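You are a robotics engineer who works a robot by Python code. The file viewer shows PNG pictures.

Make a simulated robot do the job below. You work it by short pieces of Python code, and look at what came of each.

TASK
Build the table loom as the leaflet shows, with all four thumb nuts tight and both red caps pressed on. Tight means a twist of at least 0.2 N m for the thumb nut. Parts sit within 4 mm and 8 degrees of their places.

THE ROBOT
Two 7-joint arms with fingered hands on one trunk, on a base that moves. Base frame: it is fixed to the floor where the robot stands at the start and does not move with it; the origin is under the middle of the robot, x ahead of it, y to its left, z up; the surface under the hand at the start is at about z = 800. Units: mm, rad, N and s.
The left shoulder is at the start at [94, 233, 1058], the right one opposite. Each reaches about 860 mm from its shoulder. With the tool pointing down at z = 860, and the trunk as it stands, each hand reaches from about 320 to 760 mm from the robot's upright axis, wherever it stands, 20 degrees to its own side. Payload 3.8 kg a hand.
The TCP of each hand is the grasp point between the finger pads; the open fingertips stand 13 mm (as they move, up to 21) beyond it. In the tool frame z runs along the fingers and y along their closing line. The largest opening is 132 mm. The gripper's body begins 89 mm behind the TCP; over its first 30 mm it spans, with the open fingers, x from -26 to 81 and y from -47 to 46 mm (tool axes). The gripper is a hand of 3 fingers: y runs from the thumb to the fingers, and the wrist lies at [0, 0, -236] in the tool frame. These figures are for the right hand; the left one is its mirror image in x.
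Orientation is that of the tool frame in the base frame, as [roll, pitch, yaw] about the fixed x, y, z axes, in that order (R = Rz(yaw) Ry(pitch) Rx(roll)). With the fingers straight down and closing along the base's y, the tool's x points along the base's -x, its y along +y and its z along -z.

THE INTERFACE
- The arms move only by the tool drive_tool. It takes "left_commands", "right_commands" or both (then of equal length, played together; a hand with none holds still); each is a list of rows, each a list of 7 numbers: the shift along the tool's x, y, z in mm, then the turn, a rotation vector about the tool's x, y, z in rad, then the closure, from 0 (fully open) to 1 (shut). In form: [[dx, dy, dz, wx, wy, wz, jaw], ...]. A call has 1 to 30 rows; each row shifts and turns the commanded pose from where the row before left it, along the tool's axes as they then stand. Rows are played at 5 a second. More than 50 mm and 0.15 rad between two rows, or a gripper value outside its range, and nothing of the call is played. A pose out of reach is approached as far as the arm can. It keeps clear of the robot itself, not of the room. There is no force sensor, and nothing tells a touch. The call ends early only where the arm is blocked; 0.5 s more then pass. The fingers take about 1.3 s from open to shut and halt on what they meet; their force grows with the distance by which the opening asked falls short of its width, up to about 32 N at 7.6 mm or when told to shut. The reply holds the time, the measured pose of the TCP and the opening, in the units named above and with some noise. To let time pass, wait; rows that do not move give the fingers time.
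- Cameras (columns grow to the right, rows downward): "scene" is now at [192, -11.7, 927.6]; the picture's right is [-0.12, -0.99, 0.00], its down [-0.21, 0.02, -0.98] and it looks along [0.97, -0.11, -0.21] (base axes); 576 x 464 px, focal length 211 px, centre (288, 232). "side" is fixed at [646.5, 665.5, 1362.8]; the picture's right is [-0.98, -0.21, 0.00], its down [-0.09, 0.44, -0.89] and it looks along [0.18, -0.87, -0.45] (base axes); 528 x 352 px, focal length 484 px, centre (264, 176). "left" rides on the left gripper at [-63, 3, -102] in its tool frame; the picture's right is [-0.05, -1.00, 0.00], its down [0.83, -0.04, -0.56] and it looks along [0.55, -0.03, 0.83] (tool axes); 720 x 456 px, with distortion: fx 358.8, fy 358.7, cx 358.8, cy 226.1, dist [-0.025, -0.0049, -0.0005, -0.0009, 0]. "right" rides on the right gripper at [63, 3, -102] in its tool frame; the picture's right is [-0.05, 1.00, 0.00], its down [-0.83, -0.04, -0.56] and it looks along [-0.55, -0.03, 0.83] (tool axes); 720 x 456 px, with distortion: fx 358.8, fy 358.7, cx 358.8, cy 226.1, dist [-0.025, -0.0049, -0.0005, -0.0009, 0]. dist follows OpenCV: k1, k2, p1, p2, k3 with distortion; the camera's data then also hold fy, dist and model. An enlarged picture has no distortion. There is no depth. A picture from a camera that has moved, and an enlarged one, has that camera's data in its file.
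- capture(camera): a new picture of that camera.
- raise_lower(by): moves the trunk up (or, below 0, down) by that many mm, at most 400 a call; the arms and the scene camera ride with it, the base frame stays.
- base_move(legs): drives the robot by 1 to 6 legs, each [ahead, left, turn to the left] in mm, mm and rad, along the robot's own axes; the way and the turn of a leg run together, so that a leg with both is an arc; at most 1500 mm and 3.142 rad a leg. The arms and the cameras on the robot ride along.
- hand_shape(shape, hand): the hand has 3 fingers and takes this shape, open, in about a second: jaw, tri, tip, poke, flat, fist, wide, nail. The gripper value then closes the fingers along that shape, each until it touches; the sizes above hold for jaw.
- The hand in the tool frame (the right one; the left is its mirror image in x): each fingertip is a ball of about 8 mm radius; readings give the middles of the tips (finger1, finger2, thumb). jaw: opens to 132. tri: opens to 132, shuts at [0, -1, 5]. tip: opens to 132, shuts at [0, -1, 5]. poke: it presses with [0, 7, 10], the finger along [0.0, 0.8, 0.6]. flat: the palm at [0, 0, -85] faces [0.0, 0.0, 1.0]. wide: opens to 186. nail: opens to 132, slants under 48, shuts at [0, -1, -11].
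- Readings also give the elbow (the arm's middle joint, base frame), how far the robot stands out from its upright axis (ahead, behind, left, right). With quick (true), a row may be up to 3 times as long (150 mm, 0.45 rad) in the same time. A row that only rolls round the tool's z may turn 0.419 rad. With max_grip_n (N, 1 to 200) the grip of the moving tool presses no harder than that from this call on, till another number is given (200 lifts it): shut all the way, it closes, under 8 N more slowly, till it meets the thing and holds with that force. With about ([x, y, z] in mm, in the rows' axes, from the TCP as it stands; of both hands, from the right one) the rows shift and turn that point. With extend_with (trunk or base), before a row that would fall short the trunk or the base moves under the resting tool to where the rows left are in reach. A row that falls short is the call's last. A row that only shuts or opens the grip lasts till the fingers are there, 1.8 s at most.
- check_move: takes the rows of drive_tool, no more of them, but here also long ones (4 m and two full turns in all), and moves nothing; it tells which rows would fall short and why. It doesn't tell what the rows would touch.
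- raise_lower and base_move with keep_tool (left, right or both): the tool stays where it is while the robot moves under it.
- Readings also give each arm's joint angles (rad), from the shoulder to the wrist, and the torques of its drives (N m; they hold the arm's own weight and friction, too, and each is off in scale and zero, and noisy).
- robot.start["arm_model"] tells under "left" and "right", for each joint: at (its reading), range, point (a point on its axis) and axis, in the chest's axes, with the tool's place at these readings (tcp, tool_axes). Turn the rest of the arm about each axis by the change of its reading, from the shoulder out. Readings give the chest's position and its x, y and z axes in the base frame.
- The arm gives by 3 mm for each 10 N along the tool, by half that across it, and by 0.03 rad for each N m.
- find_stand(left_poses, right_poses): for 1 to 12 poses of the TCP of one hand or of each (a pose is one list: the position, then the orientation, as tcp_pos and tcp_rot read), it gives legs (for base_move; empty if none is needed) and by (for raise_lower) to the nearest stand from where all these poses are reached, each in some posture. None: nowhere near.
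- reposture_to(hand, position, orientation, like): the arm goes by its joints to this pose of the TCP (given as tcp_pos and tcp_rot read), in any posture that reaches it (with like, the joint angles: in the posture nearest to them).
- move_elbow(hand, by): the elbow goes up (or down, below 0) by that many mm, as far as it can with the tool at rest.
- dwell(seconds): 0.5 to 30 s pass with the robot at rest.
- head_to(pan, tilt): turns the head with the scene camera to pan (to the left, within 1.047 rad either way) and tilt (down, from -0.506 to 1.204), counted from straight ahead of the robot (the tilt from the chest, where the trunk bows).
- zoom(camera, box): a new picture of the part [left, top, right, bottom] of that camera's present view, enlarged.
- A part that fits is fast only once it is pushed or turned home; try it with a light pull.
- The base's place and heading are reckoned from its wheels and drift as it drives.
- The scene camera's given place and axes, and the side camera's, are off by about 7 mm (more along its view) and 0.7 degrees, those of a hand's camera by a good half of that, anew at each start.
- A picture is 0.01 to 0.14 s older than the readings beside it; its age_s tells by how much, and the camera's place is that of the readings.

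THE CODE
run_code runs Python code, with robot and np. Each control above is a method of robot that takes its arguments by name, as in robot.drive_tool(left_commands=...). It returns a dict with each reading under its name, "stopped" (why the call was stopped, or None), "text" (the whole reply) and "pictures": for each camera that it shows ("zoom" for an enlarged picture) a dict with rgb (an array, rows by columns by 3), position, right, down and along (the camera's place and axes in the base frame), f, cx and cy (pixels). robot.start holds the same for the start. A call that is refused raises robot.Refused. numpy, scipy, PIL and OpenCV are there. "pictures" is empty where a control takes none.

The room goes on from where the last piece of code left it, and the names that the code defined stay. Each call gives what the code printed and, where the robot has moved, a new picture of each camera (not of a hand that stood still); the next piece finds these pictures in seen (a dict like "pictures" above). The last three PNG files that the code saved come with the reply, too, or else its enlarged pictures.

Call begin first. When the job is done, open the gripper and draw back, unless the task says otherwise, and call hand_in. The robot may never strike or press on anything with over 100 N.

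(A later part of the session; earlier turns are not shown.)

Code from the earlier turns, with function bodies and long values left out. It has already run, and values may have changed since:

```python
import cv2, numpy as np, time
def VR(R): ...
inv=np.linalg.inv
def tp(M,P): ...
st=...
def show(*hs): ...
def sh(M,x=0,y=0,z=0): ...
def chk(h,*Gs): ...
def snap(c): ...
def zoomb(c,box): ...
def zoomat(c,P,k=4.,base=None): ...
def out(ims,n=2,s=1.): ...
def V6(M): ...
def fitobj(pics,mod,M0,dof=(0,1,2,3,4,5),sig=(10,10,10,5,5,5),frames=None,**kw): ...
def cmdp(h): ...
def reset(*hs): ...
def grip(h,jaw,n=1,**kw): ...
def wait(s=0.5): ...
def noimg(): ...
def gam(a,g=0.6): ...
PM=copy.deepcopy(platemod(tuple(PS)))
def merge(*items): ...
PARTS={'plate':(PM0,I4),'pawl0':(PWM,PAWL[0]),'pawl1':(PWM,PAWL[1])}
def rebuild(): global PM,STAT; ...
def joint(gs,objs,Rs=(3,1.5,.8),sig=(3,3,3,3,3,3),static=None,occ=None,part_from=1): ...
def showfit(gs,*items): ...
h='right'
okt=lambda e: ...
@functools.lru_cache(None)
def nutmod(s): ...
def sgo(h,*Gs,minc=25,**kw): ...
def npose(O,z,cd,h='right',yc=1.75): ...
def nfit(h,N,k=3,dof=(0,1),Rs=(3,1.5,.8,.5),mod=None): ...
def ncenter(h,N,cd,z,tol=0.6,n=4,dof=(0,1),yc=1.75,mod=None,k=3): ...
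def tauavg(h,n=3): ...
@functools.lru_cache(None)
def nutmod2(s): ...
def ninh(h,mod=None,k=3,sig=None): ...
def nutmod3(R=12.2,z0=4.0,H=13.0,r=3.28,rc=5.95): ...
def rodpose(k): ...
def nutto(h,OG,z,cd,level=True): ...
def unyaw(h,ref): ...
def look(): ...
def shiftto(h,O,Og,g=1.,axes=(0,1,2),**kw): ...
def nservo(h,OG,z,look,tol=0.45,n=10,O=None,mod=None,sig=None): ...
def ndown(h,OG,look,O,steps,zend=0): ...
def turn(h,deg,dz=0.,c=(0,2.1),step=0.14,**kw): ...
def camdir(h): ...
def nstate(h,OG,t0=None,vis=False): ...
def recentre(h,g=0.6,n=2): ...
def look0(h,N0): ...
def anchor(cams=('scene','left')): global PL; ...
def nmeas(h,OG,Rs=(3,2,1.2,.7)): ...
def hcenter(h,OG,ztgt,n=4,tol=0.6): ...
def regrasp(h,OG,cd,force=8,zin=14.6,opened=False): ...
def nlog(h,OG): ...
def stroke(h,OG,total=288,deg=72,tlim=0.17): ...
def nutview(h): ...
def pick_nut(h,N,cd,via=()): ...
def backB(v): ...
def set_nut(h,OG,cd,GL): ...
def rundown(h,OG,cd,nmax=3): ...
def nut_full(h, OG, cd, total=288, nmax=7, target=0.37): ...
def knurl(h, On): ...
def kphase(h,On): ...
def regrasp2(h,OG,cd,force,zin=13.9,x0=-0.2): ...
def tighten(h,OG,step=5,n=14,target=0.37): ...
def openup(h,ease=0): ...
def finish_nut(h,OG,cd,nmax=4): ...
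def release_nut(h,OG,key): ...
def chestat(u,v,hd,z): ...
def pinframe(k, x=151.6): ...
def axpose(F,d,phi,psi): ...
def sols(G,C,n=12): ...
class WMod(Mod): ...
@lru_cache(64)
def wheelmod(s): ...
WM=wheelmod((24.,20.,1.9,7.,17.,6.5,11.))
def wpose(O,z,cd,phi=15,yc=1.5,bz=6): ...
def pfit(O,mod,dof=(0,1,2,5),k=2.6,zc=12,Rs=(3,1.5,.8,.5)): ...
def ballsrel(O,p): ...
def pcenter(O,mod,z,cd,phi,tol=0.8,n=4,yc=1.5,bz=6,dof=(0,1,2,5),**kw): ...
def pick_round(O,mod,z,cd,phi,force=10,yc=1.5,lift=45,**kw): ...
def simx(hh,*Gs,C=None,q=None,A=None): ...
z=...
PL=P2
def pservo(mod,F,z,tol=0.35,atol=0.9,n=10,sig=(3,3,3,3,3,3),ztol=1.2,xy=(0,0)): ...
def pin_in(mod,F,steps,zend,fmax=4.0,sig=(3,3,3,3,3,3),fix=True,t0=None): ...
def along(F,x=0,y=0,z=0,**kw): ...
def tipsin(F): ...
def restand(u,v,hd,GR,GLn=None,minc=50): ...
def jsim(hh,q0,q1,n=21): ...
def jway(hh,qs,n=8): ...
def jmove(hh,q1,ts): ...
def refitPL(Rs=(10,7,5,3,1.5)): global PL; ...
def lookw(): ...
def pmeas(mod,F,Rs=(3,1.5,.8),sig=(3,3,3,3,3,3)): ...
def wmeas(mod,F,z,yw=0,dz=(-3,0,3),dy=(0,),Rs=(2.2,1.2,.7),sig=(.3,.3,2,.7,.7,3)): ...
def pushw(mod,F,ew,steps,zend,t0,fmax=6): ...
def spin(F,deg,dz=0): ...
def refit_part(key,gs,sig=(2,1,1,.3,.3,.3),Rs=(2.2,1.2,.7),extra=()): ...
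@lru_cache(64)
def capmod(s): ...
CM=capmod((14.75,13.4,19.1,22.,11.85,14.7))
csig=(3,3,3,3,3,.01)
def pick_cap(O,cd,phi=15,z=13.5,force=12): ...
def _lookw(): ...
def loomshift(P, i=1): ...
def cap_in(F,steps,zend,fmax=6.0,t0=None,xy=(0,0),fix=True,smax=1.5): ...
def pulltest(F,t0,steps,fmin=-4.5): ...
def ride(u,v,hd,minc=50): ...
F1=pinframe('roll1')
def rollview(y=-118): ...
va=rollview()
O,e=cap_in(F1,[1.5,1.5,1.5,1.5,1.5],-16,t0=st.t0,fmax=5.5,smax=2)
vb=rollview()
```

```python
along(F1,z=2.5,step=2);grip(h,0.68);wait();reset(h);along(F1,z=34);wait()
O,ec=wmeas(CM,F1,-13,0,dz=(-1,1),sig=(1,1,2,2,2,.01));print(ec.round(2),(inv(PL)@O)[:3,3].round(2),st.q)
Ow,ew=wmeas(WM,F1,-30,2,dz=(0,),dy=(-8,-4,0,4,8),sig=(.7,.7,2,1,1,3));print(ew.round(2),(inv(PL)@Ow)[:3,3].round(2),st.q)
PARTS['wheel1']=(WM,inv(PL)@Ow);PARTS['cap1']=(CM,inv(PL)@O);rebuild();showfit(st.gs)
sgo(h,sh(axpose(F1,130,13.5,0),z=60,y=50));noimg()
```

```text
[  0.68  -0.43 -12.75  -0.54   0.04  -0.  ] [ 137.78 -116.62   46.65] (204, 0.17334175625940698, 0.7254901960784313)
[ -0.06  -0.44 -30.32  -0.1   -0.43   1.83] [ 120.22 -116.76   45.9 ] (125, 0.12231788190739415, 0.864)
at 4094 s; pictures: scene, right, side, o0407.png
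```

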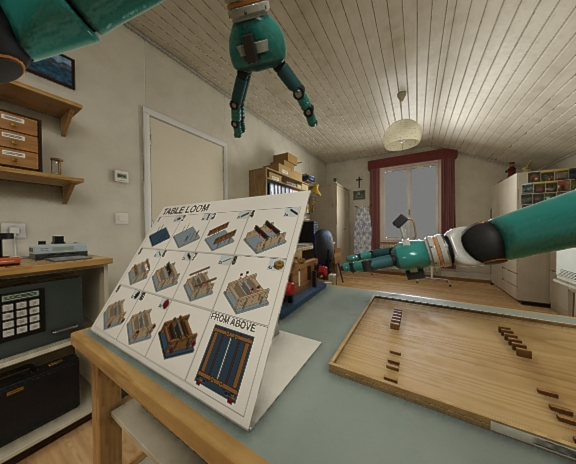

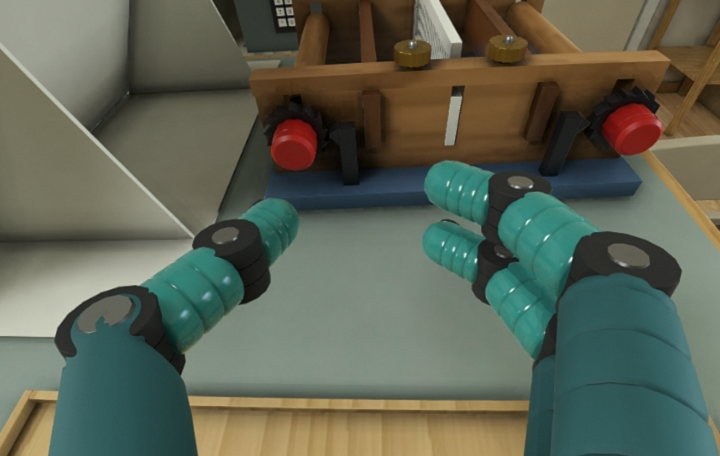

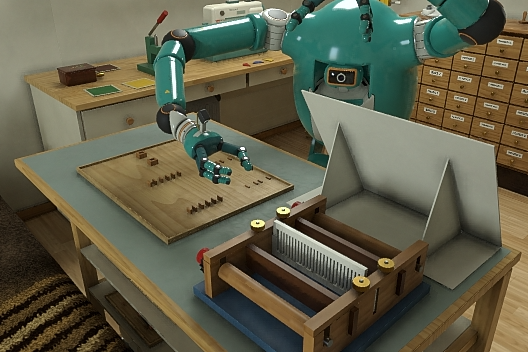

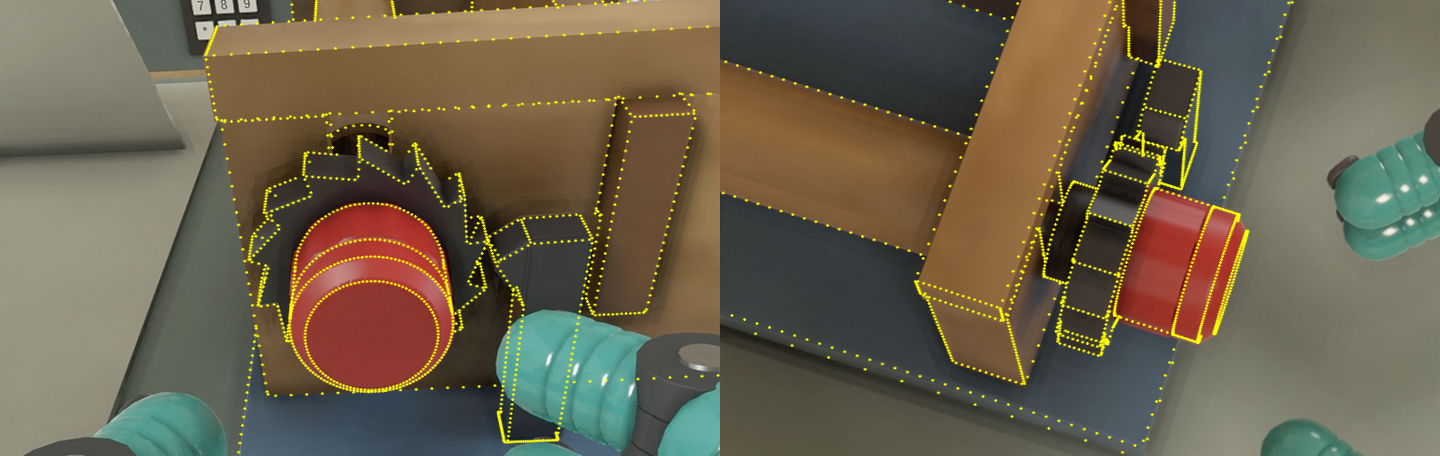

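```python
sgo(h,sh(axpose(F1,175,22,0),z=120,y=125),jaw=0.0);wait()
def groups():
    gs=[]
    for c,k in (('right',1.5),('left',2.0),('side',2.0)):
        s0=snap(c);p=zoomat(c,tp(PL,[10,0,45]),k,s0);M=fitobj([p],PM,PL,dof=(0,1,2),Rs=(9,6,4,2.5,1.3),verb=False);print(c,st.q);p.fix=PL@inv(M)@p.pose();gs.append([p])
    return gs
gs=groups();joint(gs,[(PARTS['cap1'][0],PL@PARTS['cap1'][1],(.3,.3,.3,.3,.3,.01))],Rs=(2.5,1.3),part_from=0)
for key in PARTS:
    if key=='plate': continue
    mod,Op=PARTS[key];stat=merge(*[v for k,v in PARTS.items() if k!=key])
    r=joint(gs,[(mod,PL@Op,(1.5,1.5,1.5,1,1,1))],Rs=(2.2,1.2),static=(stat,PL),part_from=0)[0];M=inv(PL)@r
    print('%-7s'%key,M[:3,3].round(1),'change',V6(inv(Op)@M).round(1),'rot',np.degrees(VR(M[:3,:3])).round(1),'n=%d in=%.2f'%(st.q[0],st.q[2]))
out([gam(g[0].rgb,.7) for g in gs],2);noimg()
```

```text
right (1315, 0.29174222878684075, 0.5064638783269962)
left (1610, 0.3684669471451737, 0.4341614906832298)
side (981, 0.7430075070905807, 0.24260958205912334)
pawl0   [134.7 -79.5 -12.9] change [-0.4  0.4  0.2  0.6  0.4 -1. ] rot [  0.8  -0.1 -88.6] n=95 in=0.48
pawl1   [133.8  80.3 -13. ] change [-0.1  0.3 -0.3 -0.1  0.2  1.5] rot [-0.2 -0.1 89.3] n=95 in=0.62
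sideF   [110.7   0.2   0.4] change [ 0.5  0.7  0.   0.1 -0.3 -0.2] rot [  0.1  -0.5 -90.1] n=142 in=0.50
sideN   [-110.6   -0.3    0.4] change [-0.4 -0.3  0.1 -0.1  0.2 -0.1] rot [  0.2   0.2 -90.1] n=123 in=0.49
bar1    [ -0.2 -61.6  26.3] change [-0.4  0.3 -0.1  0.3 -0.  -0.1] rot [ 0.2 -0.   0.3] n=236 in=0.84
bar2    [-0.  62.4 26.5] change [ 0.3  0.  -0.1  0.2 -0.2 -0.1] rot [ 0.1 -0.2  0.2] n=257 in=0.73
roll1   [  -1.2 -118.1   46.3] change [-0.1  0.1  0.4 -0.   0.1 -0.1] rot [-0.   0.1  0.3] n=144 in=0.62
roll2   [ -0.7 117.8  46.7] change [-0.5 -0.7  0.9 -0.  -0.2  0.3] rot [ 0.  -0.3  0.3] n=160 in=0.82
reed    [ 1.8 -0.7 21.2] change [ 1.6 -0.5 -0.  -0.7 -0.1 -0.1] rot [-0.4 -0.1  0.2] n=291 in=0.68
railF   [110.3  -0.6  70.5] change [-0.1 -0.4  0.1  0.6 -0.1 -0. ] rot [ 0.5  0.3 89.8] n=250 in=0.78
railN   [-110.8   -0.1   69.9] change [ 0.1  0.5 -0.6  0.1  0.4  0.1] rot [-0.5 -0.1 89.7] n=109 in=0.70
nutNL   [-110.6   31.6   81.3] change [-0.4 -0.7 -0.9  0.6  0.2  0. ] rot [0.6 0.3 0. ] n=126 in=0.44
nutFR   [110.2 -31.9  82.2] change [ 0.3 -0.1 -0.  -0.1 -1.1 -0. ] rot [ 0.  -1.1 -0. ] n=223 in=0.61
nutNR   [-109.8  -32.7   82.1] change [ 0.2 -0.3 -0.2 -0.9 -0.4 -0. ] rot [-0.8 -0.4 -0. ] n=152 in=0.50
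nutFL   [109.6  31.9  82.1] change [-0.3 -0.3 -0.1 -0.2  0.4  0. ] rot [-0.1  0.4  0. ] n=218 in=0.61
wheel1  [ 120.4 -116.3   46. ] change [ 0.  -0.4  0.2 -1.1  0.2  0.7] rot [-126.7    3.6 -126.1] n=153 in=0.53
wheel2  [120.3 118.5  46.4] change [ 0.3 -0.4 -0.2 -0.9 -1.6  0.5] rot [-101.9   42.8  -97.6] n=210 in=0.57
cap2    [137.3 118.6  46.3] change [ 0.  -0.7 -0.2  0.2 -1.6 -0. ] rot [-126.4   -1.2 -127.1] n=238 in=0.50
cap1    [ 137.4 -117.    46.5] change [-0.2  0.4 -0.4  2.1 -0.4 -0. ] rot [-126.5   -2.3 -125.9] n=200 in=0.43
at 4096 s; pictures: scene, right, side, o0409.png
```

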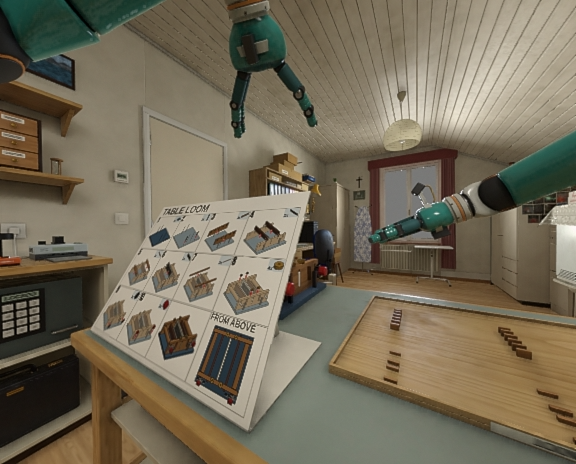

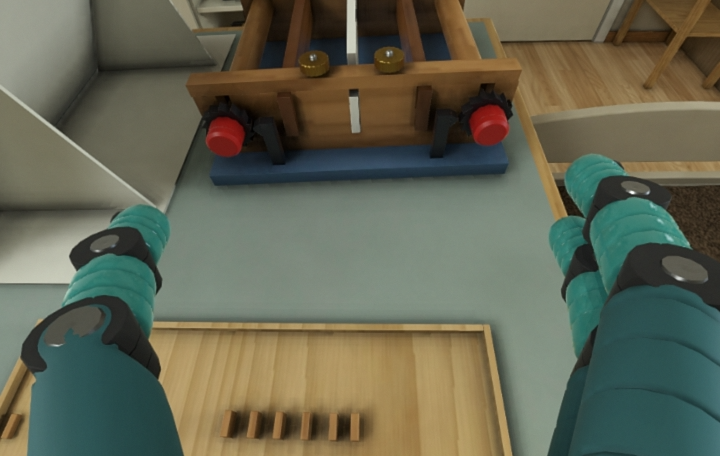

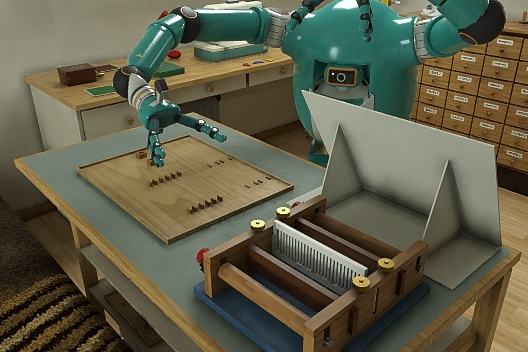

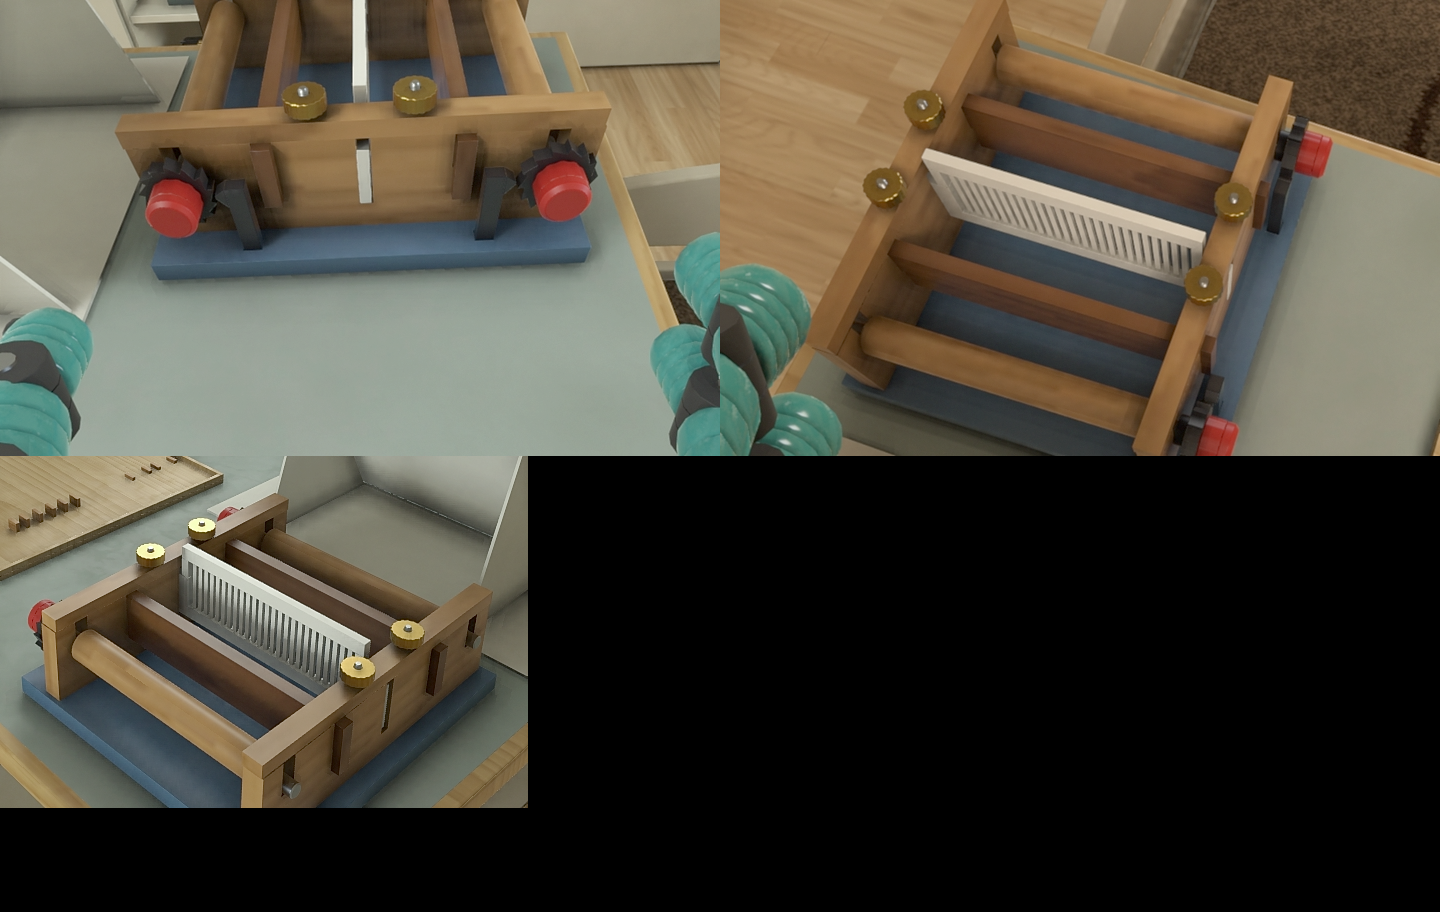

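```python
sgo(h,sh(cmdp(h),x=180,y=-120,z=110));sgo('left',sh(cmdp('left'),y=-130,z=40));wait(2);show()
print(st.r['left_gripper_width'],st.r['right_gripper_width'])
z=zoomb('side',[60,90,528,352]);out([gam(z.rgb,.8)],1,2);noimg()
```

```text
Traceback (most recent call last):
  File "code274", line 1, in <module>
    sgo(h,sh(cmdp(h),x=180,y=-120,z=110));sgo('left',sh(cmdp('left'),y=-130,z=40));wait(2);show()
    ~~~^^^^^^^^^^^^^^^^^^^^^^^^^^^^^^^^^^
  File "code163", line 4, in sgo
    if max(x[0] for x in s_)>2 or min(x[1] for x in s_)<minc: raise Exception('unsafe '+str(s_))
                                                              ^^^^^^^^^^^^^^^^^^^^^^^^^^^^^^^^^^
Exception: unsafe [(np.float64(33.4), 176, array([ 2.72,  1.66, -2.54,  1.64,  0.23,  0.89,  2.97]))]
at 4096 s; pictures: none, as the robot has not moved
```

```python
Gr=sh(axpose(F1,300,30,35),z=170,y=40);o=simx(h,Gr);print(chk(h,Gr))
sgo(h,Gr);o=simx('left',sh(cmdp('left'),y=-100,z=30));sgo('left',sh(cmdp('left'),y=-100,z=30));wait(2);show()
z=zoomb('side',[60,90,528,352]);out([gam(z.rgb,.8)],1,2);noimg()
```

```text
err 0.0 clr 186 [ 2.37  1.65 -2.12  1.85 -0.1   0.3   2.73] elb [1052.  103. 1218.] low 1041
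every row is in reach
   err 0.0 clr 120 [ 2.14  1.05 -0.65  1.92  1.3  -1.91  2.64] elb [ 186. -166. 1216.] low 1033
robot [ 685. -313.] 115.9 chest z 1096.4 out [687.0, 280.0, 471.0, 586.0] t 4101.0
left [ 343.5  110.2 1236.5] x [ 0.206 -0.639 -0.741] z [-0.229  0.704 -0.672] w 131.8 q [ 2.21  1.12 -0.77  1.92  1.36 -1.82  2.66] elb [ 180. -184. 1234.]
right [ 622.   342.6 1033.2] x [-0.479 -0.515  0.711] z [-0.877  0.247 -0.412] w 130.0 q [ 2.45  1.64 -2.21  1.85 -0.04  0.3   2.68] elb [1048.  103. 1218.]
at 4101 s; pictures: scene, right, left, side, o0411.png
```

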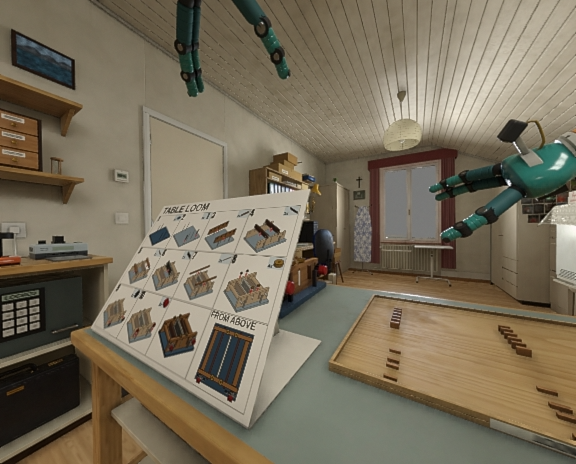

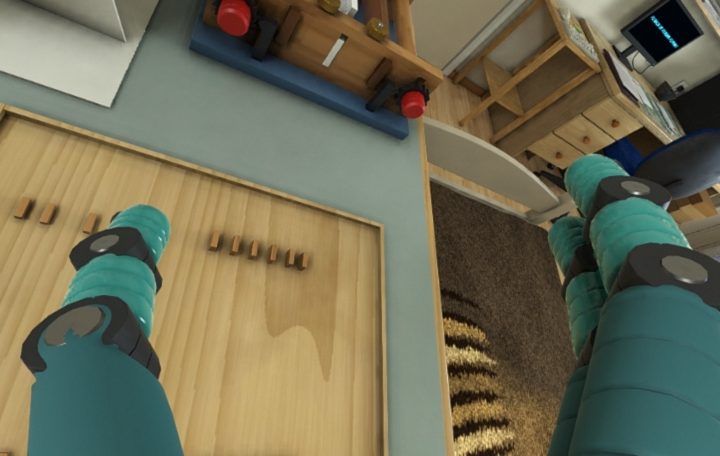

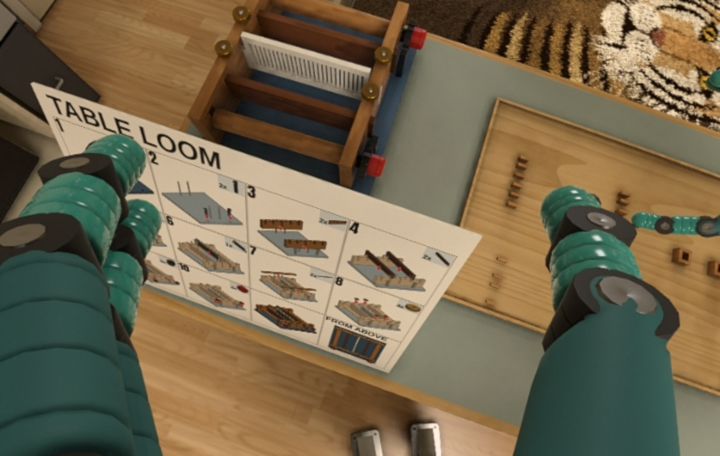

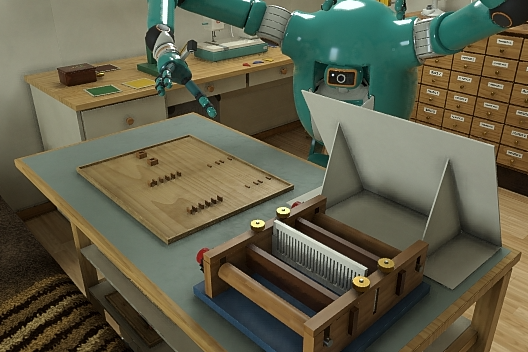

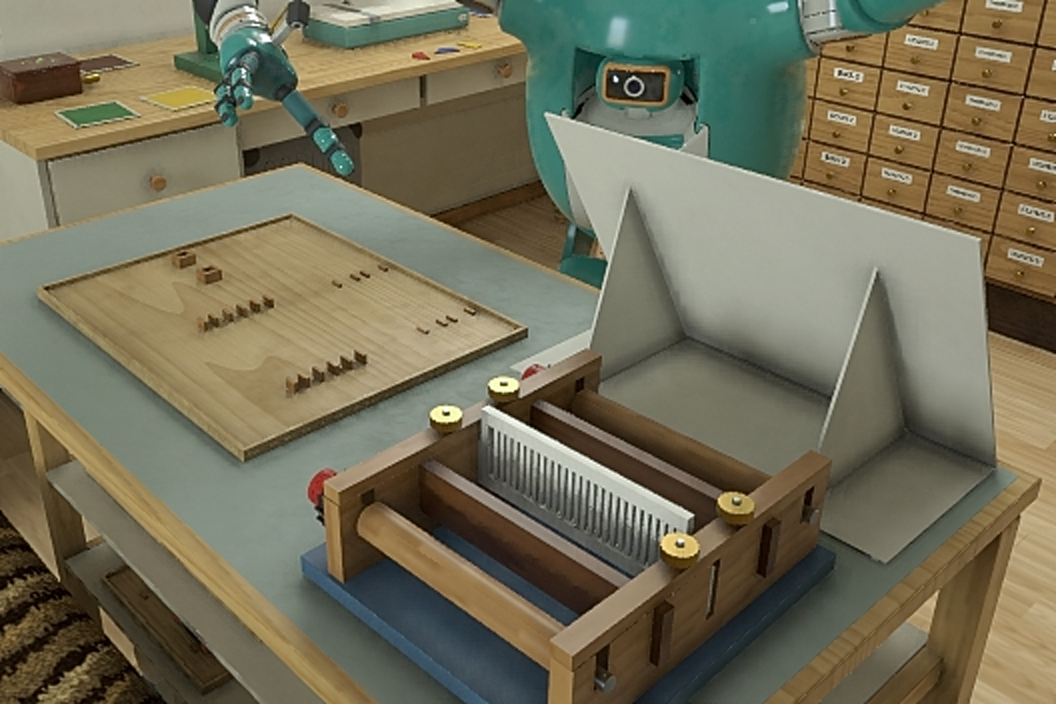

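Request:
hand_in()

```text
Handed in.
```

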